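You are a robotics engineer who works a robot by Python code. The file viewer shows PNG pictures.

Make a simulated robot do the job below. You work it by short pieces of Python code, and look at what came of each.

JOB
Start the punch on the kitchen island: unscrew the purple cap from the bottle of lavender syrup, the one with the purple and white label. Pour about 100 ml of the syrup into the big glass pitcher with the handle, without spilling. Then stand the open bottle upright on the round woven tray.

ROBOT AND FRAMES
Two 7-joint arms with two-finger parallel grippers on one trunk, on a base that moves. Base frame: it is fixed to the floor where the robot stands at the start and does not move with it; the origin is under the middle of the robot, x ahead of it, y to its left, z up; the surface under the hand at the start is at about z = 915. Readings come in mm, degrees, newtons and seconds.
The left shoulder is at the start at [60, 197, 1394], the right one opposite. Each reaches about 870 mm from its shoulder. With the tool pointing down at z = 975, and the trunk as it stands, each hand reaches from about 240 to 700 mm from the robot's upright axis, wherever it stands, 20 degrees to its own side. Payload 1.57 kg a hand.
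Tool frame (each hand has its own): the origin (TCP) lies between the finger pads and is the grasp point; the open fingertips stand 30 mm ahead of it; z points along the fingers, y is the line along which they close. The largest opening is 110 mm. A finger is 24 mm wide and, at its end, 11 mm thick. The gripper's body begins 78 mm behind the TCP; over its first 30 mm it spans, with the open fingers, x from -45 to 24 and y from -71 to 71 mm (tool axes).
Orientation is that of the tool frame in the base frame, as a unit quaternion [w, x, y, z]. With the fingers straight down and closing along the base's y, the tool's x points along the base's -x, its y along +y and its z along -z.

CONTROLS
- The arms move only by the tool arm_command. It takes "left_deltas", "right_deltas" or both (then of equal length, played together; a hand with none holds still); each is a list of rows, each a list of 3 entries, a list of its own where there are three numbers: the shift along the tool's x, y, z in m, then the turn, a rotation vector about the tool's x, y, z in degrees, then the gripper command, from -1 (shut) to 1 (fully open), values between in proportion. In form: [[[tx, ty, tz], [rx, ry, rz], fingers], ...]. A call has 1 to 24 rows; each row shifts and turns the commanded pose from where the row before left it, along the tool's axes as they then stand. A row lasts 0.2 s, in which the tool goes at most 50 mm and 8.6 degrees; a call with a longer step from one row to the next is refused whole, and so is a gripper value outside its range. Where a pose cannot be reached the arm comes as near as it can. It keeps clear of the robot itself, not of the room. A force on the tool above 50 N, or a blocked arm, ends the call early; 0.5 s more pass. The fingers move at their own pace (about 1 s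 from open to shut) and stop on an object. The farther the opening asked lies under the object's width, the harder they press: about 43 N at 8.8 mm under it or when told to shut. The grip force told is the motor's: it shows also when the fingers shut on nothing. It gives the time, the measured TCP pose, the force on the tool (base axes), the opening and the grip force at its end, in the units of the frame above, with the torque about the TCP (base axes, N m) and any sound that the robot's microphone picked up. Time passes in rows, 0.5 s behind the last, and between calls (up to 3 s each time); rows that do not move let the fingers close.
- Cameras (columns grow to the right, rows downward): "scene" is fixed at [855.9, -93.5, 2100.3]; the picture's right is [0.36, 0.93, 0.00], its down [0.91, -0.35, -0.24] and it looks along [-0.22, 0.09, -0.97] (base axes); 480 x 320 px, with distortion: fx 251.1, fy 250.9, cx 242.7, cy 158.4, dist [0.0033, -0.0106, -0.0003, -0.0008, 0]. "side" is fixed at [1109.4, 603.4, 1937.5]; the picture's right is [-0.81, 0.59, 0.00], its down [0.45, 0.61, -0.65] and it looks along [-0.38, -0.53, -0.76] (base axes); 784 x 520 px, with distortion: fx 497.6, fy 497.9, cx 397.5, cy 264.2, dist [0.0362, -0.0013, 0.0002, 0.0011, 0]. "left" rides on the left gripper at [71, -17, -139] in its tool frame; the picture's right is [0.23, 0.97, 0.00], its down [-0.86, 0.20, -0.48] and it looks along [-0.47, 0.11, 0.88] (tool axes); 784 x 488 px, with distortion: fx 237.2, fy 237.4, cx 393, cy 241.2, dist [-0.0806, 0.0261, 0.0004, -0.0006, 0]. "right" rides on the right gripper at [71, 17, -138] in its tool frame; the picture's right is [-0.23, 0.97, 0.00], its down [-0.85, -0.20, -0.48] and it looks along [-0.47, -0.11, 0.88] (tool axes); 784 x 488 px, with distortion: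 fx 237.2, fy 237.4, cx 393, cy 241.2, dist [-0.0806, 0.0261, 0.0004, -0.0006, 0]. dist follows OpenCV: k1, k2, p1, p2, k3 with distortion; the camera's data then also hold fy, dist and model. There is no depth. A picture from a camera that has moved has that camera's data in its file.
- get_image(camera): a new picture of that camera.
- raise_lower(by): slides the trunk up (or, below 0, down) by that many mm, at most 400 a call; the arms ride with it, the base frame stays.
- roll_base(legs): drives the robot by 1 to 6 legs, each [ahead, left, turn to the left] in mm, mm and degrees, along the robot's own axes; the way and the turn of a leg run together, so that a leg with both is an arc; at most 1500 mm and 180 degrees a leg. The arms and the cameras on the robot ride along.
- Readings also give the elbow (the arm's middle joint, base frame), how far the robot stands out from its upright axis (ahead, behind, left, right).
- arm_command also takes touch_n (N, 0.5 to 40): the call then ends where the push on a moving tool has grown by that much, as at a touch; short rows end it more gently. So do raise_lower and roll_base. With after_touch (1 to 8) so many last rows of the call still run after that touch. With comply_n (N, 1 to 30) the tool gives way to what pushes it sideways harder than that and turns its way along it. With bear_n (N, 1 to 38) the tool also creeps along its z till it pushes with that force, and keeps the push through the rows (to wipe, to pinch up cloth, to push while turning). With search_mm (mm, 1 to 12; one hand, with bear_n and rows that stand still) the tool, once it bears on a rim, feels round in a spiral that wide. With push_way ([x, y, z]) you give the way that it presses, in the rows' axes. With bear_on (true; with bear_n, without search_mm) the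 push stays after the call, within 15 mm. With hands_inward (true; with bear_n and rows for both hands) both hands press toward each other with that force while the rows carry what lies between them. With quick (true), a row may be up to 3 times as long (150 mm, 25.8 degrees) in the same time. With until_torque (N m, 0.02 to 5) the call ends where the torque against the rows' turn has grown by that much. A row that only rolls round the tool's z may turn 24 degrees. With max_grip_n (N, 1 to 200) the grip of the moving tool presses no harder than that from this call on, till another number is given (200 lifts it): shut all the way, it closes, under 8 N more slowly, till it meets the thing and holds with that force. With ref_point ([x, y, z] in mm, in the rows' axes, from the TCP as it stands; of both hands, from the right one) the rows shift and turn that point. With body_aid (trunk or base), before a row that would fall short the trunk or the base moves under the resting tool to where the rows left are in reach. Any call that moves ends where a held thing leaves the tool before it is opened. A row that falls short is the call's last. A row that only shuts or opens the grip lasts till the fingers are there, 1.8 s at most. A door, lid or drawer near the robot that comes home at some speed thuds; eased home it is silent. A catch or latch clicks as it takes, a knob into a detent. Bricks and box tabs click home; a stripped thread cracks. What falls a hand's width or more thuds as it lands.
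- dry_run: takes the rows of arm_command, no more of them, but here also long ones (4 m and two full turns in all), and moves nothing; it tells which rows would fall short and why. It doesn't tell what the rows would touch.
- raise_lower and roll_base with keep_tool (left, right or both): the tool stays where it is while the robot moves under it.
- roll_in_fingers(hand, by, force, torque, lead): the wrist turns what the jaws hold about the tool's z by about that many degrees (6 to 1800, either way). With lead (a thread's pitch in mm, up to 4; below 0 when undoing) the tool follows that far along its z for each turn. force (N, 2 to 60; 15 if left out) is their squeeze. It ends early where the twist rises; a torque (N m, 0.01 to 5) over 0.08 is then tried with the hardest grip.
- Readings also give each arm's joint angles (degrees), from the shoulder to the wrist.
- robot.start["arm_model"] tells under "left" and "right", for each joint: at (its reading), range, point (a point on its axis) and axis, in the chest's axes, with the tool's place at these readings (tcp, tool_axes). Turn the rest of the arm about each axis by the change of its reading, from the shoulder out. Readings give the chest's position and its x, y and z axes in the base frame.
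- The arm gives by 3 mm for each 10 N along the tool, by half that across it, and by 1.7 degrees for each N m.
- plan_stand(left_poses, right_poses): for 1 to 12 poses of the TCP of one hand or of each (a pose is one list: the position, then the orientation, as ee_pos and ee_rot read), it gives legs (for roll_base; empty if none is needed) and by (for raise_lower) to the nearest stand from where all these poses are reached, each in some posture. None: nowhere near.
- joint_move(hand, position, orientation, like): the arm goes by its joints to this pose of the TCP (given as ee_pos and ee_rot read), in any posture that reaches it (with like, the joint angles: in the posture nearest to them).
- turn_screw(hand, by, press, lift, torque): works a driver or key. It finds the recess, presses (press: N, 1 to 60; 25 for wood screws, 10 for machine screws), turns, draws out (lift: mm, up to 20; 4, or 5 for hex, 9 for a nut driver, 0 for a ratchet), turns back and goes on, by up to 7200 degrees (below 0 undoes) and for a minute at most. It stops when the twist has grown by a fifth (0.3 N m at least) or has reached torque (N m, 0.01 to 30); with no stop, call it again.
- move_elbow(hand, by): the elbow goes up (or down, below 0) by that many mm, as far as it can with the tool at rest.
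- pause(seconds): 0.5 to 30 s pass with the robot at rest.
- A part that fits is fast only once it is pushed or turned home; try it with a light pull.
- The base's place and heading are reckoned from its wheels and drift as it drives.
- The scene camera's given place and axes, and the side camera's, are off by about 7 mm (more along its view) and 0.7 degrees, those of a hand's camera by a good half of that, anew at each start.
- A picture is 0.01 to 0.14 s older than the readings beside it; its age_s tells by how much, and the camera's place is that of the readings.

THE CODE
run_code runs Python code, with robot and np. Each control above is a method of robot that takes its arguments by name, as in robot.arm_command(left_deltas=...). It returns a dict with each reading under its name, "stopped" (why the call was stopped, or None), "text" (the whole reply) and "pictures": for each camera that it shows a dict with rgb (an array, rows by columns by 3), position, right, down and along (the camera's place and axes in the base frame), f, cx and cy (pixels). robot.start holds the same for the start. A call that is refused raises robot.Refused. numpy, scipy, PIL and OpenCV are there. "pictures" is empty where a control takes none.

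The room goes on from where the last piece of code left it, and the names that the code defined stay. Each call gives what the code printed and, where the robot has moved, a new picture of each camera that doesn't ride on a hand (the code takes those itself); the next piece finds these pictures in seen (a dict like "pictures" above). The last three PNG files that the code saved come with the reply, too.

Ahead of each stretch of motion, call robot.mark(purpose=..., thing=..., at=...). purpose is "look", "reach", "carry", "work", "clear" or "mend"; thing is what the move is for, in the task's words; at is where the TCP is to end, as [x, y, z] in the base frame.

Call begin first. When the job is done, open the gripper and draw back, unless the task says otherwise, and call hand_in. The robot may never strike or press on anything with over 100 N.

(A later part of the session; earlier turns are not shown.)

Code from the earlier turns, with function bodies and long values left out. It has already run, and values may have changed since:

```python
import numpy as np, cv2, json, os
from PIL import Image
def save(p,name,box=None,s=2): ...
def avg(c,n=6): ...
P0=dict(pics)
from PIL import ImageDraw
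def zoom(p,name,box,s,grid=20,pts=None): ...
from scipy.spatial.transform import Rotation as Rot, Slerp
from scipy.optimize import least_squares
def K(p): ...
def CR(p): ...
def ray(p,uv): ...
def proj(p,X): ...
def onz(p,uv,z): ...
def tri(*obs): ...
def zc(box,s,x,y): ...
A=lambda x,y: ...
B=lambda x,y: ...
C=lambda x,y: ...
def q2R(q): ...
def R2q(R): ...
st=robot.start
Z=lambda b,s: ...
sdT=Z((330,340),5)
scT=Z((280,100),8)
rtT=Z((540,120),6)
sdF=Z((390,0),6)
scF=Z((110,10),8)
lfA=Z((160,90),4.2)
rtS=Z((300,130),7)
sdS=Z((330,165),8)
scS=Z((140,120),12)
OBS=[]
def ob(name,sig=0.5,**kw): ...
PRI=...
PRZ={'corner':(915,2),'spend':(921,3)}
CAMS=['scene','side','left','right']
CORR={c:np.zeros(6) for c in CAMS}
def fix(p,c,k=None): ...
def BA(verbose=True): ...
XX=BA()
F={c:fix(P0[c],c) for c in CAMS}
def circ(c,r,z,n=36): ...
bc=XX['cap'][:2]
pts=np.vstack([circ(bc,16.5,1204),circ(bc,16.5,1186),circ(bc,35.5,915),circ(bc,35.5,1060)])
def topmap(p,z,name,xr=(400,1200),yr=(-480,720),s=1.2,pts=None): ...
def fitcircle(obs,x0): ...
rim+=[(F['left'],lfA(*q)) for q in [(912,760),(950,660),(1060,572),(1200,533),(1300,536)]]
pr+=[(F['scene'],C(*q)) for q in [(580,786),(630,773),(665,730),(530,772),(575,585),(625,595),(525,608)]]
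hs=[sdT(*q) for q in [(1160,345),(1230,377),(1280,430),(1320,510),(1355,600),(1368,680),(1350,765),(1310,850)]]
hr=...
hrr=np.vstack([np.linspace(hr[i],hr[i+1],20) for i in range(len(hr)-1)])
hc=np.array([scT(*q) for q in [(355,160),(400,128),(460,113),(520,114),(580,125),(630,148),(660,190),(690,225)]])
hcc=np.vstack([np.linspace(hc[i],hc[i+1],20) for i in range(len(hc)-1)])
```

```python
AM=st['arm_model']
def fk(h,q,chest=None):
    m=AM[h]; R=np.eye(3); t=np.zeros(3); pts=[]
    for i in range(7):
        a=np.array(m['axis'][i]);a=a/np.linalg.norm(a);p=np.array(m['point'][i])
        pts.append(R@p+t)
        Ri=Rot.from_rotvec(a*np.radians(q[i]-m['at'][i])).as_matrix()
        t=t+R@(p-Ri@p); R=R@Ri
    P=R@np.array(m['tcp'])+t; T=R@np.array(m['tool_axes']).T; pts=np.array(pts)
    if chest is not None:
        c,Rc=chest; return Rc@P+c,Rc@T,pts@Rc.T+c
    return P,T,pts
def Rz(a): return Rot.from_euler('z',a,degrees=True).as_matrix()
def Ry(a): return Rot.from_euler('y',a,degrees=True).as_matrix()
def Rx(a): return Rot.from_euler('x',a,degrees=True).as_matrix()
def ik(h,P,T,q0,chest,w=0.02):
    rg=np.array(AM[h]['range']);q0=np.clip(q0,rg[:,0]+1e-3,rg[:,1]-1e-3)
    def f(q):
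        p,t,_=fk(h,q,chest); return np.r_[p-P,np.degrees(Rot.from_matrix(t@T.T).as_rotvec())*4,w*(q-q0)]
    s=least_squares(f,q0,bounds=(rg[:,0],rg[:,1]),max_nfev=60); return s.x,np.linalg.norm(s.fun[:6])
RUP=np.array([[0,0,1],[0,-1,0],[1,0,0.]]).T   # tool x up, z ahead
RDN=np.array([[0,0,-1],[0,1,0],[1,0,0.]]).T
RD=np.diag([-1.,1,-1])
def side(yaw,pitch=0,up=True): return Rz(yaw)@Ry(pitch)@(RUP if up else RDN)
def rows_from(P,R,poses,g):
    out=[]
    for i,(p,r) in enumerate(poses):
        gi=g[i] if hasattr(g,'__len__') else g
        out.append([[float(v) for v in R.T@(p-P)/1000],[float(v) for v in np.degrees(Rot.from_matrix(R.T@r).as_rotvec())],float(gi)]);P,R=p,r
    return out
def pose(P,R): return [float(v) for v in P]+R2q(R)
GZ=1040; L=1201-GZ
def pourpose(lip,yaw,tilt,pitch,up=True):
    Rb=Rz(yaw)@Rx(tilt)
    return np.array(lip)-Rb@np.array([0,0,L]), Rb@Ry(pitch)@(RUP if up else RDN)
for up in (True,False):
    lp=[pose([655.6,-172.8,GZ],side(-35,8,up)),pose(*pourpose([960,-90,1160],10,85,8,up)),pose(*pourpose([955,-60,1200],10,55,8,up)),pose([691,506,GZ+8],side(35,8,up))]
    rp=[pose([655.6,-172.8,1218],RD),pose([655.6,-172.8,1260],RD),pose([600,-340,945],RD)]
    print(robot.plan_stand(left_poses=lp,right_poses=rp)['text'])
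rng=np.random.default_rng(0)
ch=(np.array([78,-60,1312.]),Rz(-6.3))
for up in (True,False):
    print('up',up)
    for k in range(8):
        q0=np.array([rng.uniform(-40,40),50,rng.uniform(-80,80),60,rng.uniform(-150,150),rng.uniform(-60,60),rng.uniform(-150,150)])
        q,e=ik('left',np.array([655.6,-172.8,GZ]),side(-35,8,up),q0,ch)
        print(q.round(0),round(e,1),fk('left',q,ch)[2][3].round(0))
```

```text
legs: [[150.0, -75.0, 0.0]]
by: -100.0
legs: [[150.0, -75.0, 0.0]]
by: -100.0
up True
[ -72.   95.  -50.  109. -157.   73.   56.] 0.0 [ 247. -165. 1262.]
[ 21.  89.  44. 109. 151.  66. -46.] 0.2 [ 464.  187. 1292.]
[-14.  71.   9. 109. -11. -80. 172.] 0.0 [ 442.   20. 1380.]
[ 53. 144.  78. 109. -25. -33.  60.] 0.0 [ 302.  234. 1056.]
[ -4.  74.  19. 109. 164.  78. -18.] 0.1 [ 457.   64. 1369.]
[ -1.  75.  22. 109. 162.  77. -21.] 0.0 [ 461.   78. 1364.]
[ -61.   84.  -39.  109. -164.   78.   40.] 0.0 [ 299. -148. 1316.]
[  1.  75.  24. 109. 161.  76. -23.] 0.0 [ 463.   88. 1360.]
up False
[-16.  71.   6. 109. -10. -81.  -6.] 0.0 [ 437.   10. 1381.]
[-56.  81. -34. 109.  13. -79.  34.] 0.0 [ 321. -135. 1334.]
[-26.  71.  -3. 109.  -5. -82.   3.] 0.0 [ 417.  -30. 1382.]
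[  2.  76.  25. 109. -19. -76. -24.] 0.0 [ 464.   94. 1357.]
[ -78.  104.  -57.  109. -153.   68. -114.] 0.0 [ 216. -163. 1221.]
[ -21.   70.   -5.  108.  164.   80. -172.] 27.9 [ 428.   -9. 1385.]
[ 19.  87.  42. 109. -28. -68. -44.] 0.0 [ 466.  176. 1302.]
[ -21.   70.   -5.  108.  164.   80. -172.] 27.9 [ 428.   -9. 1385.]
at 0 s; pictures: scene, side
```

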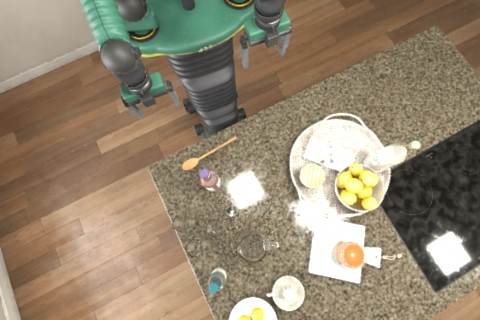

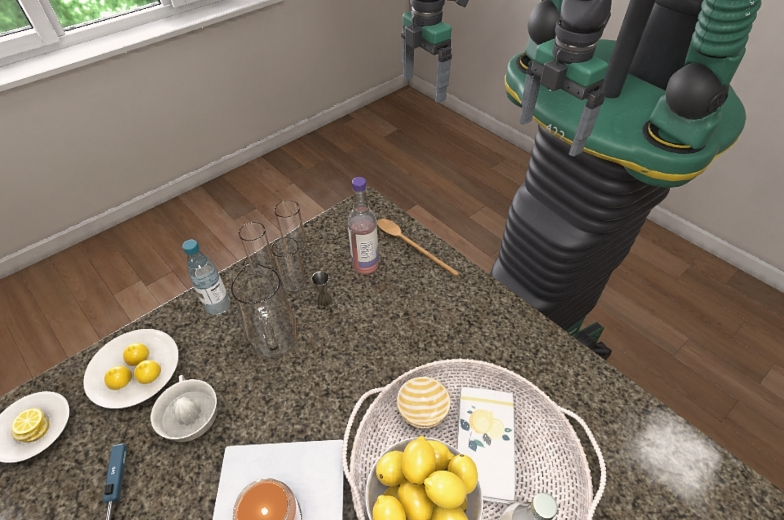

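```python
def rel(P,R,stand):
    x,y,a,dz=stand; return Rz(-a)@(np.array(P,float)-[x,y,dz]),Rz(-a)@R
PIT=10
for stand in [(75,-70,-6.3,-100),(75,-70,-6.3,-60),(72,-100,-6.3,-100)]:
  ch=(np.array([stand[0]+2,stand[1],1392.4+stand[3]]),Rz(stand[2]))
  for yw in (15,25):
    path=[([520,-70,1150],side(-35,35,False)),([570,-113,1058],side(-35,PIT,False)),([655.6,-172.8,GZ],side(-35,PIT,False)),([680,-150,GZ+100],side(-30,PIT,False)),
      pourpose([900,-20,1270],yw-10,25,PIT,False),pourpose([952,-75,1200],yw,55,PIT,False),pourpose([961,-97,1165],yw,78,PIT,False),pourpose([961,-97,1160],yw,92,PIT,False),
      ([800,100,1160],side(20,PIT,False)),([680,330,1140],side(30,PIT,False)),([691,506,1100],side(38,PIT,False)),([691,506,GZ+8],side(38,PIT,False)),([600,435,GZ+40],side(38,PIT,False))]
    q=np.array(st['left_joint angles'])
    print('stand',stand,'yaw',yw)
    for P,R in path:
        q,e=ik('left',np.array(P,float),R,q,ch); pts=fk('left',q,ch)[2]
        if stand[3]==-100 and stand[1]==-70: print('  ',np.round(P),q.round(0),round(e,1),'elb',pts[3].round(0),'d',round(np.linalg.norm(pts[5]-pts[1])))
    rows=rows_from(np.array(st['left_ee_pos']),q2R(st['left_ee_rot']),[rel(P,R,stand) for P,R in path],1)
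    print(robot.dry_run(left_deltas=rows)['text'])
  rpath=[([655.6,-172.8,1270],RD),([655.6,-172.8,1218],RD),([655.6,-172.8,1260],RD),([620,-330,1200],RD),([620,-330,945],RD)]
  print('R',robot.dry_run(right_deltas=rows_from(np.array(st['right_ee_pos']),q2R(st['right_ee_rot']),[rel(P,R,stand) for P,R in rpath],1))['text'])
for s in (0.5,0.5,0.5,0.5,1,1,1):
    r=robot.pause(seconds=s); print(s,r['clock'],r['left_contact_force'],r['left_wrist_torque'])
print(r['text'])
```

```text
stand (75, -70, -6.3, -100) yaw 15
   [ 520  -70 1150] [-11.  15.   3. 147. -23. -35.   9.] 24.3 elb [ 265.   85. 1584.] d 244
   [ 570 -113 1058] [-12.  62.   4. 134. -13. -95.  -8.] 0.0 elb [ 431.   24. 1406.] d 307
   [ 656. -173. 1040.] [-15.  66.   6. 113. -10. -78.  -5.] 0.0 elb [ 432.   10. 1389.] d 401
   [ 680 -150 1140] [-13.  48.   7. 121.  -6. -68.  -4.] 0.0 elb [ 394.   33. 1477.] d 368
   [ 894.   48. 1124.] [ -9.  66.  -4.  77.  31. -46. -40.] 0.0 elb [ 445.   44. 1387.] d 530
   [ 918.   52. 1108.] [-12.  80.  -3.  53.  57. -50. -92.] 0.0 elb [ 453.   25. 1315.] d 586
   [ 920.   55. 1132.] [ -14.   80.   -6.   52.   60.  -52. -115.] 0.0 elb [ 450.   17. 1315.] d 589
   [ 919.   58. 1166.] [ -15.   76.  -10.   55.   60.  -52. -127.] 0.0 elb [ 446.   13. 1337.] d 582
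   [ 800  100 1160] [ 10.  53.  22. 103.  34. -67. -29.] 0.0 elb [ 425.  124. 1453.] d 441
   [ 680  330 1140] [ 33.  47.  11. 125.  13. -74. -10.] 0.0 elb [ 384.  225. 1480.] d 348
   [ 691  506 1100] [ 44.  59.   4. 102.   3. -61.  -5.] 0.0 elb [ 382.  293. 1422.] d 447
   [ 691  506 1048] [ 44.  68.   4.  96.   3. -64.  -4.] 0.0 elb [ 396.  302. 1377.] d 467
   [ 600  435 1080] [ 44.  57.   4. 125.   3. -82.  -4.] 0.0 elb [ 379.  289. 1432.] d 350
left hand would fall short: row 1, 2, 3, 4, 5, 6, 7, 8, 9, 10, 11, 12, 13 (row 1: joint 4 at its end (1 is at the shoulder); short by 43.0 mm and 13.0 degrees; another posture of the arm reaches the last pose; with body_aid the robot looks for a place from which the rows are in reach)
stand (75, -70, -6.3, -100) yaw 25
   [ 520  -70 1150] [-11.  15.   3. 147. -23. -35.   9.] 24.3 elb [ 265.   85. 1584.] d 244
   [ 570 -113 1058] [-12.  62.   4. 134. -13. -95.  -8.] 0.0 elb [ 431.   24. 1406.] d 307
   [ 656. -173. 1040.] [-15.  66.   6. 113. -10. -78.  -5.] 0.0 elb [ 432.   10. 1389.] d 401
   [ 680 -150 1140] [-13.  48.   7. 121.  -6. -68.  -4.] 0.0 elb [ 394.   33. 1477.] d 368
   [ 882.   46. 1124.] [ -7.  68.   6.  74.  46. -54. -57.] 0.0 elb [ 448.   47. 1379.] d 539
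   [ 896.   45. 1108.] [ -11.   83.    9.   46.   63.  -62. -105.] 0.0 elb [ 452.   20. 1295.] d 599
   [ 894.   46. 1132.] [ -13.   82.    6.   45.   65.  -65. -127.] 0.0 elb [ 450.   14. 1300.] d 599
   [ 893.   49. 1166.] [ -14.   78.    3.   50.   65.  -66. -140.] 0.0 elb [ 448.   12. 1325.] d 592
   [ 800  100 1160] [ 22.  59.  38. 103.  29. -73. -40.] 0.0 elb [ 432.  176. 1429.] d 441
   [ 680  330 1140] [ 48.  51.  28. 125.  10. -76. -22.] 0.0 elb [ 362.  281. 1464.] d 348
   [ 691  506 1100] [ 57.  62.  20. 102.   0. -61. -18.] 0.0 elb [ 348.  336. 1412.] d 447
   [ 691  506 1048] [ 56.  70.  18.  96.  -2. -64. -17.] 0.0 elb [ 361.  344. 1367.] d 467
   [ 600  435 1080] [ 59.  60.  19. 125.  -2. -82. -17.] 0.0 elb [ 338.  340. 1420.] d 350
left hand would fall short: row 1, 2, 3, 4, 5, 6, 7, 8, 9, 10, 11, 12, 13 (row 1: joint 4 at its end (1 is at the shoulder); short by 43.0 mm and 13.0 degrees; another posture of the arm reaches the last pose; with body_aid the robot looks for a place from which the rows are in reach)
R every row is in reach
stand (75, -70, -6.3, -60) yaw 15
left hand would fall short: row 1, 2, 3 (row 1: joint 4 at its end (1 is at the shoulder); short by 61.0 mm and 16.0 degrees; another posture of the arm reaches the last pose; with body_aid the robot looks for a place from which the rows are in reach)
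stand (75, -70, -6.3, -60) yaw 25
left hand would fall short: row 1, 2, 3 (row 1: joint 4 at its end (1 is at the shoulder); short by 61.0 mm and 16.0 degrees; another posture of the arm reaches the last pose; with body_aid the robot looks for a place from which the rows are in reach)
R every row is in reach
stand (72, -100, -6.3, -100) yaw 15
left hand would fall short: row 1, 2, 3, 4, 5, 6, 7, 8, 9, 10, 11, 12, 13 (row 1: the arm can't take that pose from this posture; short by 57.0 mm and 18.0 degrees; another posture of the arm reaches the last pose; with body_aid the robot looks for a place from which the rows are in reach)
stand (72, -100, -6.3, -100) yaw 25
left hand would fall short: row 1, 2, 3, 4, 5, 6, 7, 8, 9, 10, 11, 12, 13 (row 1: the arm can't take that pose from this posture; short by 57.0 mm and 18.0 degrees; another posture of the arm reaches the last pose; with body_aid the robot looks for a place from which the rows are in reach)
R every row is in reach
0.5 0.5 [-0.5, 0.3, 0.1] [-0.02, 0.01, -0.03]
0.5 1.0 [-0.3, -0.6, -0.4] [0.01, -0.02, 0.0]
0.5 1.5 [-1.0, 0.5, -0.3] [-0.01, -0.01, -0.04]
0.5 2.0 [-1.2, 0.9, 0.4] [-0.03, 0.04, -0.01]
1 3.0 [-0.1, 0.8, 0.1] [0.02, -0.03, 0.04]
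1 4.0 [0.0, 1.3, 0.1] [-0.01, -0.01, -0.03]
1 5.0 [0.1, 0.9, -0.3] [-0.01, 0.01, -0.02]
clock: 5.0
left_ee_pos: [430.1, 138.0, 1432.5]
left_ee_rot: [-0.001, 0.001, 1.0, 0.0]
left_contact_force: [0.1, 0.9, -0.3]
left_mean force: [0.07, -0.01, -0.16]
left_wrist_torque: [-0.01, 0.01, -0.02]
left_width: 110.0
left_grip_force: 0.1
left_joint angles: [-8.6, 4.8, 0.6, 96.1, -0.1, 79.1, 9.2]
left_elbow: [120.5, 190.9, 1700.7]
right_ee_pos: [435.0, -223.6, 1364.0]
right_ee_rot: [0.0, 0.0, 1.0, 0.0]
right_contact_force: [0.2, 0.0, -0.5]
right_mean force: [0.19, -0.21, -0.1]
right_wrist_torque: [0.02, -0.03, 0.0]
right_width: 110.1
right_grip_force: 0.0
right_joint angles: [16.0, 7.5, 13.0, 105.9, -1.8, 66.8, -2.3]
right_elbow: [131.9, -212.3, 1694.7]
trunk travel left (down, up): [-889.0, 101.0]
robot x, y, heading: [-1.4, -3.3, 0.1]
stands out: [480.0, 289.0, 273.0, 294.0]
chest position: [2.3, -0.3, 1392.4]
chest axes: [[1.0, 0.0, -0.0017], [0.0, 1.0, 0.0003], [0.0017, -0.0003, 1.0]]
at 5 s; pictures: scene, side
```

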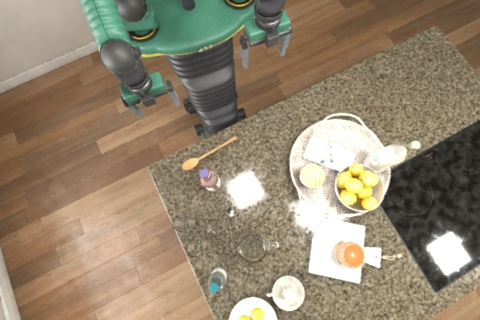

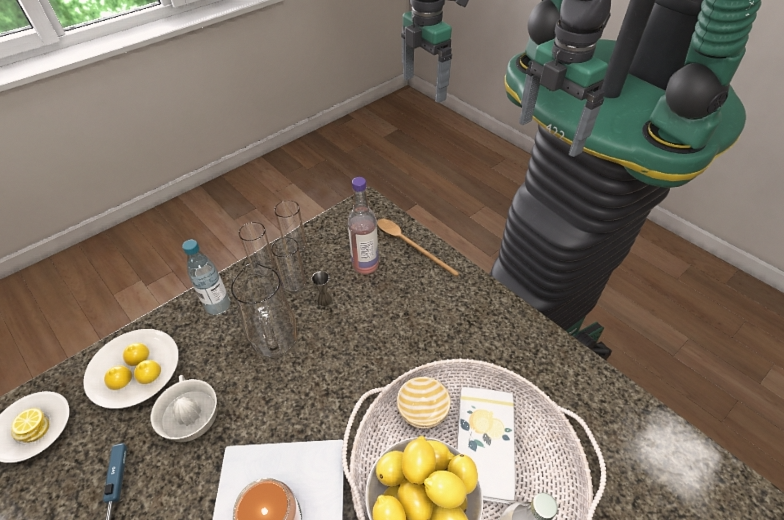

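```python
GZ=1035; L=1201-GZ; PIT=12; GY=-40
def sm(u): return u*u*(3-2*u)
def slerp(R0,R1,u): return R0@Rot.from_rotvec(Rot.from_matrix(R0.T@R1).as_rotvec()*u).as_matrix()
def bez(cp,u):
    cp=[np.array(c,float) for c in cp]
    while len(cp)>1: cp=[a*(1-u)+b*u for a,b in zip(cp[:-1],cp[1:])]
    return cp[0]
def mx(rows): return max(np.linalg.norm(r[0]) for r in rows)*1000,max(np.linalg.norm(r[1]) for r in rows)
RG=side(GY,PIT,False); BC=np.array([655.6,-172.8,GZ])
def left_in(P,R,n=22):
    Pe=BC-RG[:,2]*85
    W0=P-243*R[:,2];W1=Pe-243*RG[:,2];out=[]
    for i in range(1,n+1):
        u=sm(i/n);Ri=slerp(R,RG,u);W=bez([W0,(W0+W1)/2+[0,15,0],W1],u);out.append((W+243*Ri[:,2],Ri))
    return out
stand=(80,-140,0,-100); off=np.array([80,-140,-100.])
Pl,Rl=np.array(r['left_ee_pos']),q2R(r['left_ee_rot']);Pr,Rr=np.array(r['right_ee_pos']),q2R(r['right_ee_rot'])
li=left_in(Pl+off,Rl)
print(mx(rows_from(Pl+off,Rl,li,1)))
ch=(np.array([2,0,1392.4])+off,np.eye(3))
yw=22
path=li[2::3]+[li[-1],(BC,RG),([680,-150,GZ+100],side(-30,PIT,False)),
      pourpose([900,-20,1270],yw-10,25,PIT,False),pourpose([952,-75,1200],yw,55,PIT,False),pourpose([961,-97,1165],yw,78,PIT,False),pourpose([961,-97,1160],yw,92,PIT,False),pourpose([930,-40,1250],yw,40,PIT,False),
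      ([800,100,1160],side(20,PIT,False)),([680,330,1140],side(30,PIT,False)),([691,506,1100],side(38,PIT,False)),([691,506,GZ+8],side(38,PIT,False)),([600,435,GZ+40],side(38,PIT,False))]
q=np.array(st['left_joint angles'])
for P,R in path:
    q,e=ik('left',np.array(P,float),R,q,ch); pts=fk('left',q,ch)[2]
    print('  ',np.round(P),q.round(0),round(e,1),'elb',pts[3].round(0),'d',round(np.linalg.norm(pts[5]-pts[1])))
lrows=rows_from(Pl,Rl,[rel(P,R,stand) for P,R in path],1)
print(robot.dry_run(left_deltas=lrows)['text'])
rp=[(bez([Pr+off,[600,-250,1300],[655.6,-172.8,1270]],(i+1)/8),RD) for i in range(8)]+[(np.array([655.6,-172.8,1218]),RD)]
print(robot.dry_run(left_deltas=lrows[:9],right_deltas=rows_from(Pr,Rr,[rel(P,R,stand) for P,R in rp],1))['text'])
```

```text
(np.float64(24.757836093264203), np.float64(5.863479025237067))
   [ 521.   -5. 1309.] [ -8.   5.   1. 100.   1.  71.   7.] 0.0 elb [ 201.   48. 1600.] d 451
   [ 548.  -15. 1254.] [ -7.   6.   1. 112.   5.  49.  -1.] 0.0 elb [ 204.   49. 1599.] d 406
   [ 579.  -34. 1190.] [  3.  10.  10. 124.  22.  20. -25.] 0.0 elb [ 230.   55. 1593.] d 354
   [ 602.  -60. 1135.] [ 35.  29.  46. 132.  -3. -14. -18.] 0.0 elb [ 296.  137. 1552.] d 316
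   [ 608.  -87. 1094.] [ 34.  49.  42. 134. -18. -40. -26.] 0.0 elb [ 359.  179. 1479.] d 305
   [ 601. -108. 1067.] [ 33.  64.  37. 132. -34. -56. -32.] 0.0 elb [ 394.  200. 1405.] d 317
   [ 593. -119. 1054.] [ 33.  71.  34. 129. -43. -62. -35.] 0.0 elb [ 405.  206. 1365.] d 330
   [ 592. -119. 1053.] [ 33.  72.  34. 129. -44. -63. -35.] 0.0 elb [ 406.  206. 1362.] d 331
   [ 656. -173. 1035.] [ 23.  77.  38. 113. -38. -56. -33.] 0.0 elb [ 432.  160. 1336.] d 401
   [ 680 -150 1135] [ 25.  60.  45. 122. -17. -57. -34.] 0.0 elb [ 406.  155. 1426.] d 363
   [ 885.   49. 1120.] [ 13.  74.  37.  73.  23. -56. -73.] 0.0 elb [ 443.  106. 1351.] d 539
   [ 901.   51. 1105.] [   0.   86.   34.   49.   37.  -63. -110.] 0.0 elb [ 452.   39. 1288.] d 594
   [ 900.   54. 1130.] [  -2.   84.   29.   48.   39.  -66. -131.] 0.0 elb [ 451.   28. 1295.] d 596
   [ 899.   57. 1166.] [  -3.   79.   26.   52.   40.  -67. -143.] 0.0 elb [ 450.   28. 1319.] d 589
   [ 890.   59. 1123.] [  7.  80.  40.  61.  33. -65. -96.] 0.0 elb [ 451.   74. 1321.] d 570
   [ 800  100 1160] [ 37.  71.  58. 102.  17. -71. -58.] 0.0 elb [ 398.  213. 1376.] d 447
   [ 680  330 1140] [ 68.  65.  51. 118.   1. -65. -46.] 0.0 elb [ 274.  317. 1404.] d 382
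   [ 691  506 1100] [ 71.  75.  45.  88.  -6. -47. -42.] 0.0 elb [ 264.  339. 1348.] d 494
   [ 691  506 1043] [ 69.  84.  43.  82. -12. -48. -40.] 0.0 elb [ 274.  340. 1302.] d 514
   [ 600  435 1075] [ 80.  73.  44. 114. -12. -65. -42.] 0.0 elb [ 216.  354. 1358.] d 395
every row is in reach
every row is in reach
at 5 s; pictures: scene, side
```

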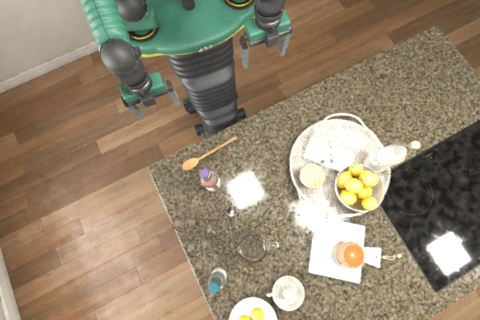

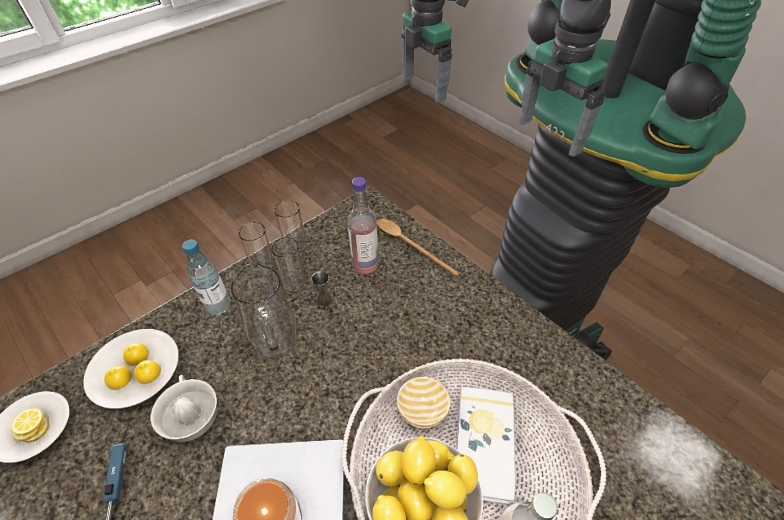

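```python
def show(r,hs=('left','right')):
    print('t',r['clock'],'stopped',r['stopped'])
    for h in hs:
        print(h,r[h+'_ee_pos'],r[h+'_ee_rot'],'F',r[h+'_contact_force'],r.get(h+'_mean force'),'T',r[h+'_wrist_torque'],'w',r[h+'_width'],'g',r[h+'_grip_force'],'q',r[h+'_joint angles'],'elb',r[h+'_elbow'])
    ex={k:v for k,v in r.items() if not k.startswith(('left_','right_')) and k not in('text','pictures','clock','stopped','chest axes','stands out','trunk travel left (down, up)')}
    print(ex)
robot.mark(purpose='reach',thing='bottle of lavender syrup',at=[655.6,-172.8,1035])
r=robot.roll_base(legs=[[80,-140,0]]); print(r['text'])
if not r['stopped']:
    r=robot.raise_lower(by=-100); show(r)
P1={c:avg(c,3) for c in CAMS}
r1=r
feat=np.array([XX[k] for k in ['cap','spend','spneck','spmid','corner','n1','n2','n3','leaf1','leaf2','g1']])
zoom(P1['left'],'a.png',(150,60,700,310),2.8,20,pts=proj(fix(P1['left'],'left'),feat))
zoom(P1['right'],'b.png',(300,60,784,310),3.2,20,pts=proj(fix(P1['right'],'right'),feat))
```

```text
clock: 7.1
left_ee_pos: [509.0, -9.0, 1431.4]
left_ee_rot: [0.0, 0.001, 1.0, 0.002]
left_contact_force: [0.0, 0.3, -0.1]
left_wrist_torque: [0.02, -0.02, -0.01]
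left_width: 110.0
left_grip_force: 0.0
left_joint angles: [-8.7, 4.7, 0.6, 96.2, -0.1, 79.1, 9.3]
left_elbow: [199.5, 43.3, 1702.8]
right_ee_pos: [512.6, -369.1, 1362.0]
right_ee_rot: [-0.002, 0.0, 1.0, 0.002]
right_contact_force: [-0.3, 0.0, 0.2]
right_wrist_torque: [0.01, 0.01, -0.01]
right_width: 110.1
right_grip_force: 0.1
right_joint angles: [16.0, 7.5, 13.0, 105.9, -1.8, 66.8, -2.4]
right_elbow: [211.7, -355.3, 1699.4]
trunk travel left (down, up): [-889.0, 101.0]
robot x, y, heading: [78.1, -142.0, -0.3]
stands out: [480.0, 322.0, 302.0, 303.0]
chest position: [81.8, -145.0, 1392.2]
chest axes: [[1.0, -0.0023, -0.0021], [0.0023, 1.0, 0.0025], [0.0021, -0.0025, 1.0]]
t 8.9 stopped None
left [507.1, -5.2, 1332.5] [-0.001, 0.001, 1.0, 0.0] F [1.0, -0.1, -0.6] None T [0.01, 0.02, -0.01] w 110.0 g 0.1 q [-10.0, 4.7, -0.9, 96.1, 0.1, 79.2, 9.1] elb [200.3, 41.9, 1600.8]
right [512.7, -366.2, 1264.9] [-0.001, 0.001, 1.0, -0.002] F [-0.5, 0.4, 1.7] None T [-0.01, 0.01, -0.01] w 110.1 g 0.0 q [15.6, 7.4, 12.6, 105.9, -1.7, 66.9, -2.5] elb [212.0, -352.0, 1599.8]
{'robot x, y, heading': [78.1, -141.9, -0.3], 'chest position': [80.3, -142.6, 1292.7]}
at 9 s; pictures: scene, side, a.png, b.png
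```

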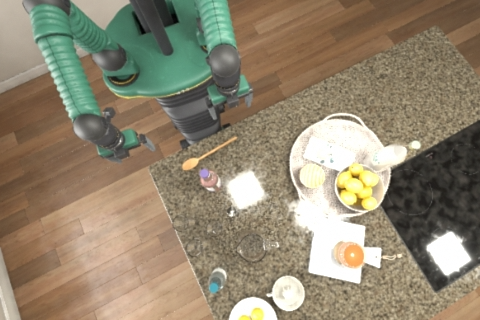

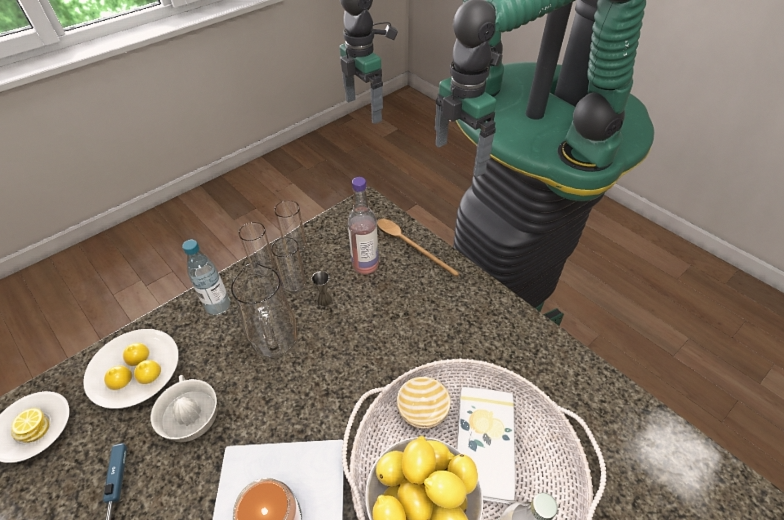

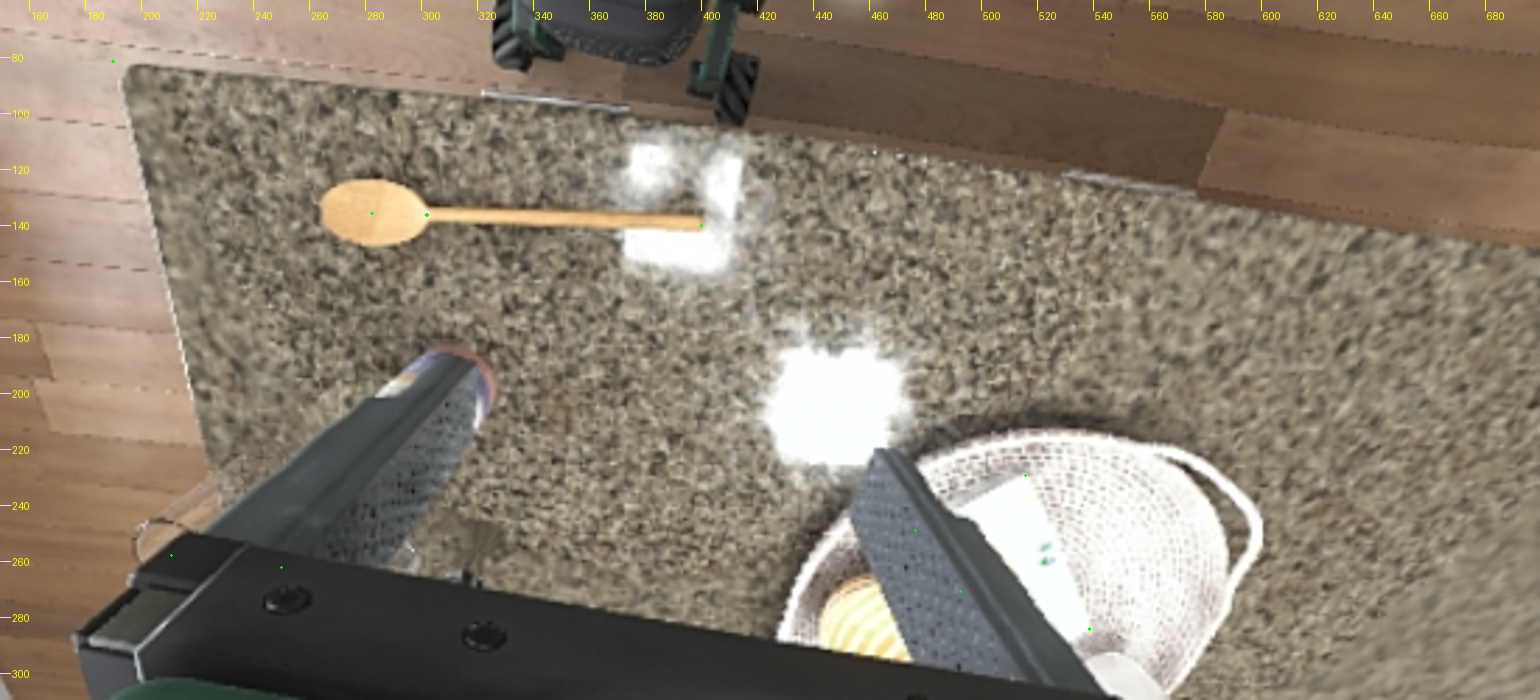

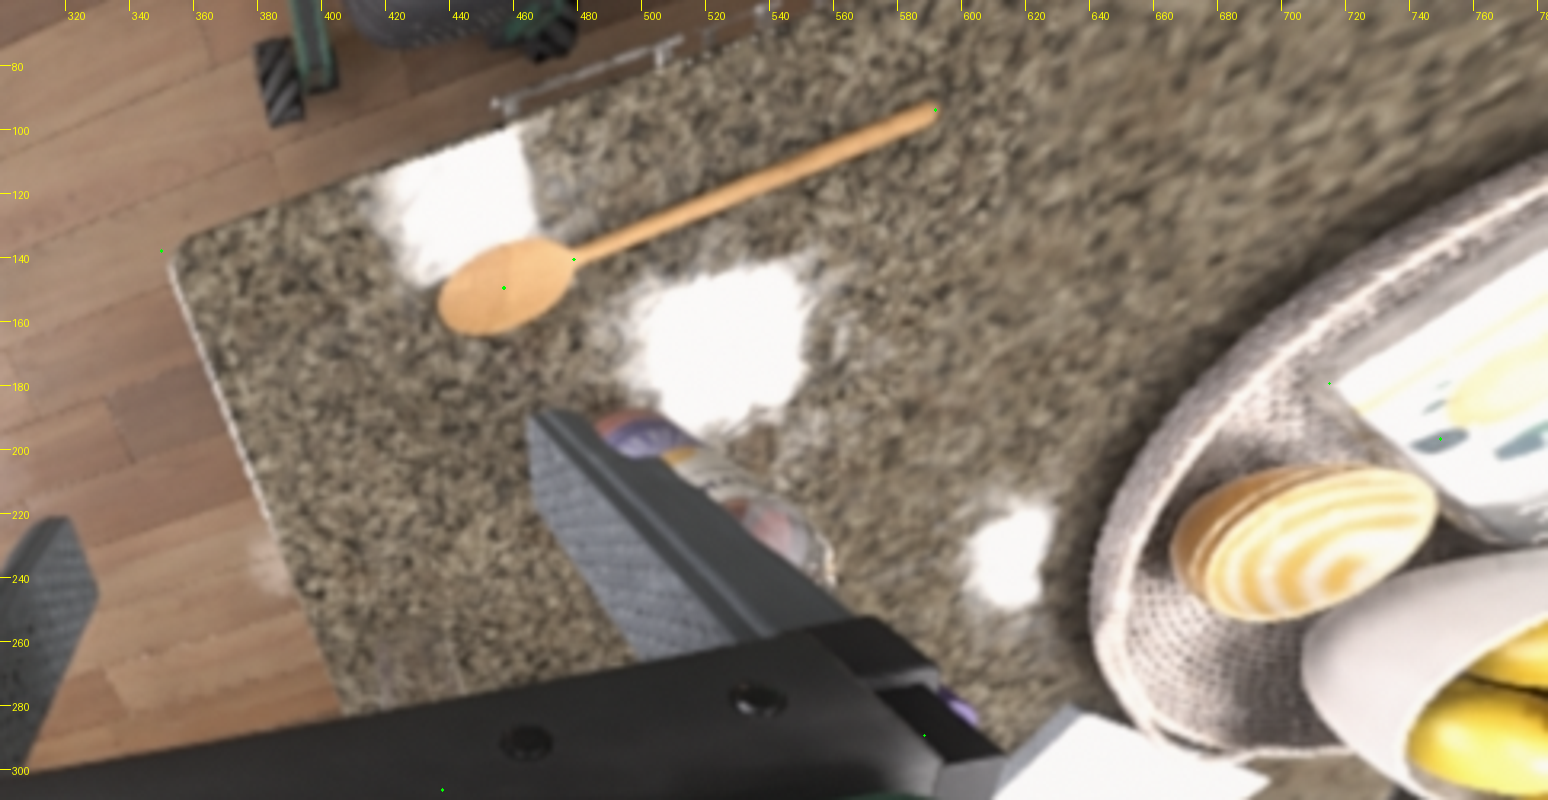

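```python
Pl,Rl=np.array(r['left_ee_pos']),q2R(r['left_ee_rot']);Pr,Rr=np.array(r['right_ee_pos']),q2R(r['right_ee_rot'])
s1=fix(P1['side'],'side')
g=[Pr+Rr@np.array([x,20,z]) for x in (60,80,100,120) for z in (-130,-150,-170,-190)]
g+=[Pr+Rr@np.array([0,y,30]) for y in(-60.5,60.5)]+[Pl+Rl@np.array([0,y,30]) for y in(-60.5,60.5)]
zoom(s1,'a.png',(325,0,515,185),7,10,pts=proj(s1,g))
print(proj(s1,g))
```

```text
[[385.95  44.45]
 [385.8   35.77]
 [385.63  26.84]
 [385.46  17.65]
 [392.93  42.06]
 [392.87  33.39]
 [392.8   24.49]
 [392.74  15.32]
 [399.82  39.69]
 [399.85  31.05]
 [399.88  22.16]
 [399.91  13.03]
 [406.62  37.34]
 [406.74  28.72]
 [406.87  19.86]
 [407.    10.76]
 [350.69  99.9 ]
 [376.77 121.36]
 [441.45 144.13]
 [479.54 173.13]]
at 9 s; pictures: a.png
```

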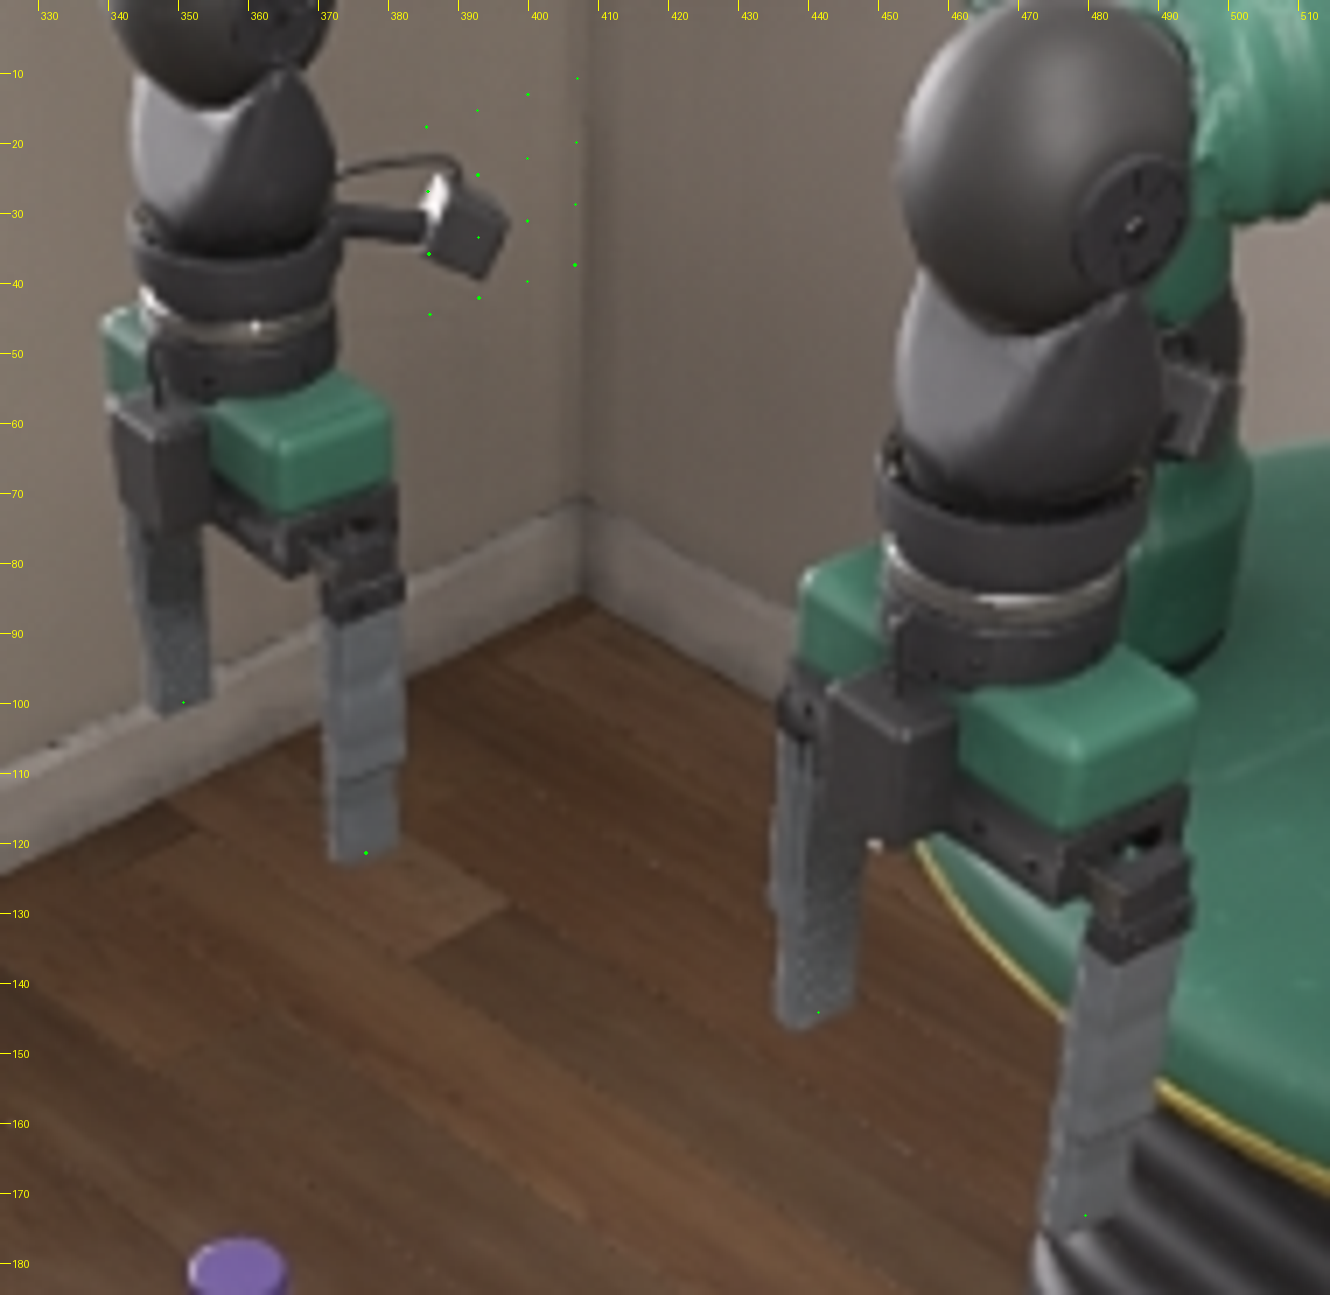

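```python
def cur(r,h): return np.array(r[h+'_ee_pos'],float),q2R(r[h+'_ee_rot'])
def gw(w): return float(np.clip(w/55-1,-1,1))
def handpts(P,R,w=110,h='left'):
    a=[[x,s*(w/2+t),z] for x in(-12,12) for s in(-1,1) for t in(0,14) for z in np.linspace(30,-78,7)]
    a+=[[x,y,z] for x in(-28,0,28) for y in np.linspace(-75,75,9) for z in(-78,-100,-125)]
    a+=[[-47,y,z] for y in(-16,16) for z in(-78,-120)]
    cy=-20 if h=='left' else 20
    a+=[[x,cy+y,z] for x in(60,92) for y in(-15,15) for z in(-135,-170)]
    a+=[[45*np.cos(t),45*np.sin(t),z] for t in np.linspace(0,6.28,12) for z in(-150,-200,-243,-275)]
    return np.array(a)@R.T+P
n=20
li=left_in(Pl,Rl,n)
print('min clearance to bottle',min(np.linalg.norm(handpts(P,R)[:,:2]-BC[:2],axis=1).min()-36 for P,R in li))
ri=[(bez([Pr,[590,-260,1290],[655.6,-172.8,1262]],sm((i+1)/n)),RD) for i in range(n)]
lrows=rows_from(Pl,Rl,li,1); rrows=rows_from(Pr,Rr,ri,[gw(110-50*sm((i+1)/n)) for i in range(n)])
d=robot.dry_run(left_deltas=lrows,right_deltas=rrows)['text'];print(d,mx(lrows),mx(rrows))
if d.startswith('every'):
    robot.mark(purpose='reach',thing='bottle of lavender syrup and its purple cap',at=[655.6,-172.8,1035])
    r=robot.arm_command(left_deltas=lrows,right_deltas=rrows); show(r); print(li[-1][0],R2q(RG))
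    P2={c:avg(c,3) for c in ('left','right')}
    pts=np.vstack([circ(bc,16,1204),circ(bc,16,1186),circ(bc,36,915),circ(bc,36,990),circ(bc,36,1066)])
    zoom(P2['left'],'a.png',(230,0,560,330),4,20,pts=proj(fix(P2['left'],'left'),pts))
    zoom(P2['right'],'b.png',(320,110,480,270),7,10,pts=proj(fix(P2['right'],'right'),pts))
```

```text
min clearance to bottle 17.805045718347273
every row is in reach (np.float64(27.223940203883245), np.float64(6.446085315454608)) (np.float64(18.099258338557945), np.float64(0.28069028706444743))
t 14.2 stopped None
left [592.0, -118.0, 1054.3] [0.591, 0.264, 0.732, -0.215] F [0.1, 0.4, 0.7] None T [0.03, 0.02, 0.0] w 110.0 g 0.1 q [64.4, 104.8, 58.2, 129.6, -30.7, -32.9, -84.2] elb [292.9, 306.8, 1195.5]
right [654.5, -172.2, 1263.1] [0.0, -0.001, 1.0, 0.002] F [0.5, 0.5, -0.9] None T [0.02, -0.01, 0.01] w 61.1 g 0.1 q [-9.4, 40.5, 16.7, 57.2, -10.7, 83.3, 23.3] elb [360.8, -290.9, 1506.3]
{"left joints allow a turn about the tool's z of": [180.0, -130.0], "right joints allow a turn about the tool's z of": [160.0, -210.0], 'robot x, y, heading': [78.1, -141.9, -0.3], 'chest position': [81.6, -140.3, 1293.1]}
[ 591.91 -119.36 1052.67] [0.5913677275796345, 0.26579957312247776, 0.7302783252546855, -0.21524025034463132]
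at 14 s; pictures: scene, side, a.png, b.png
```

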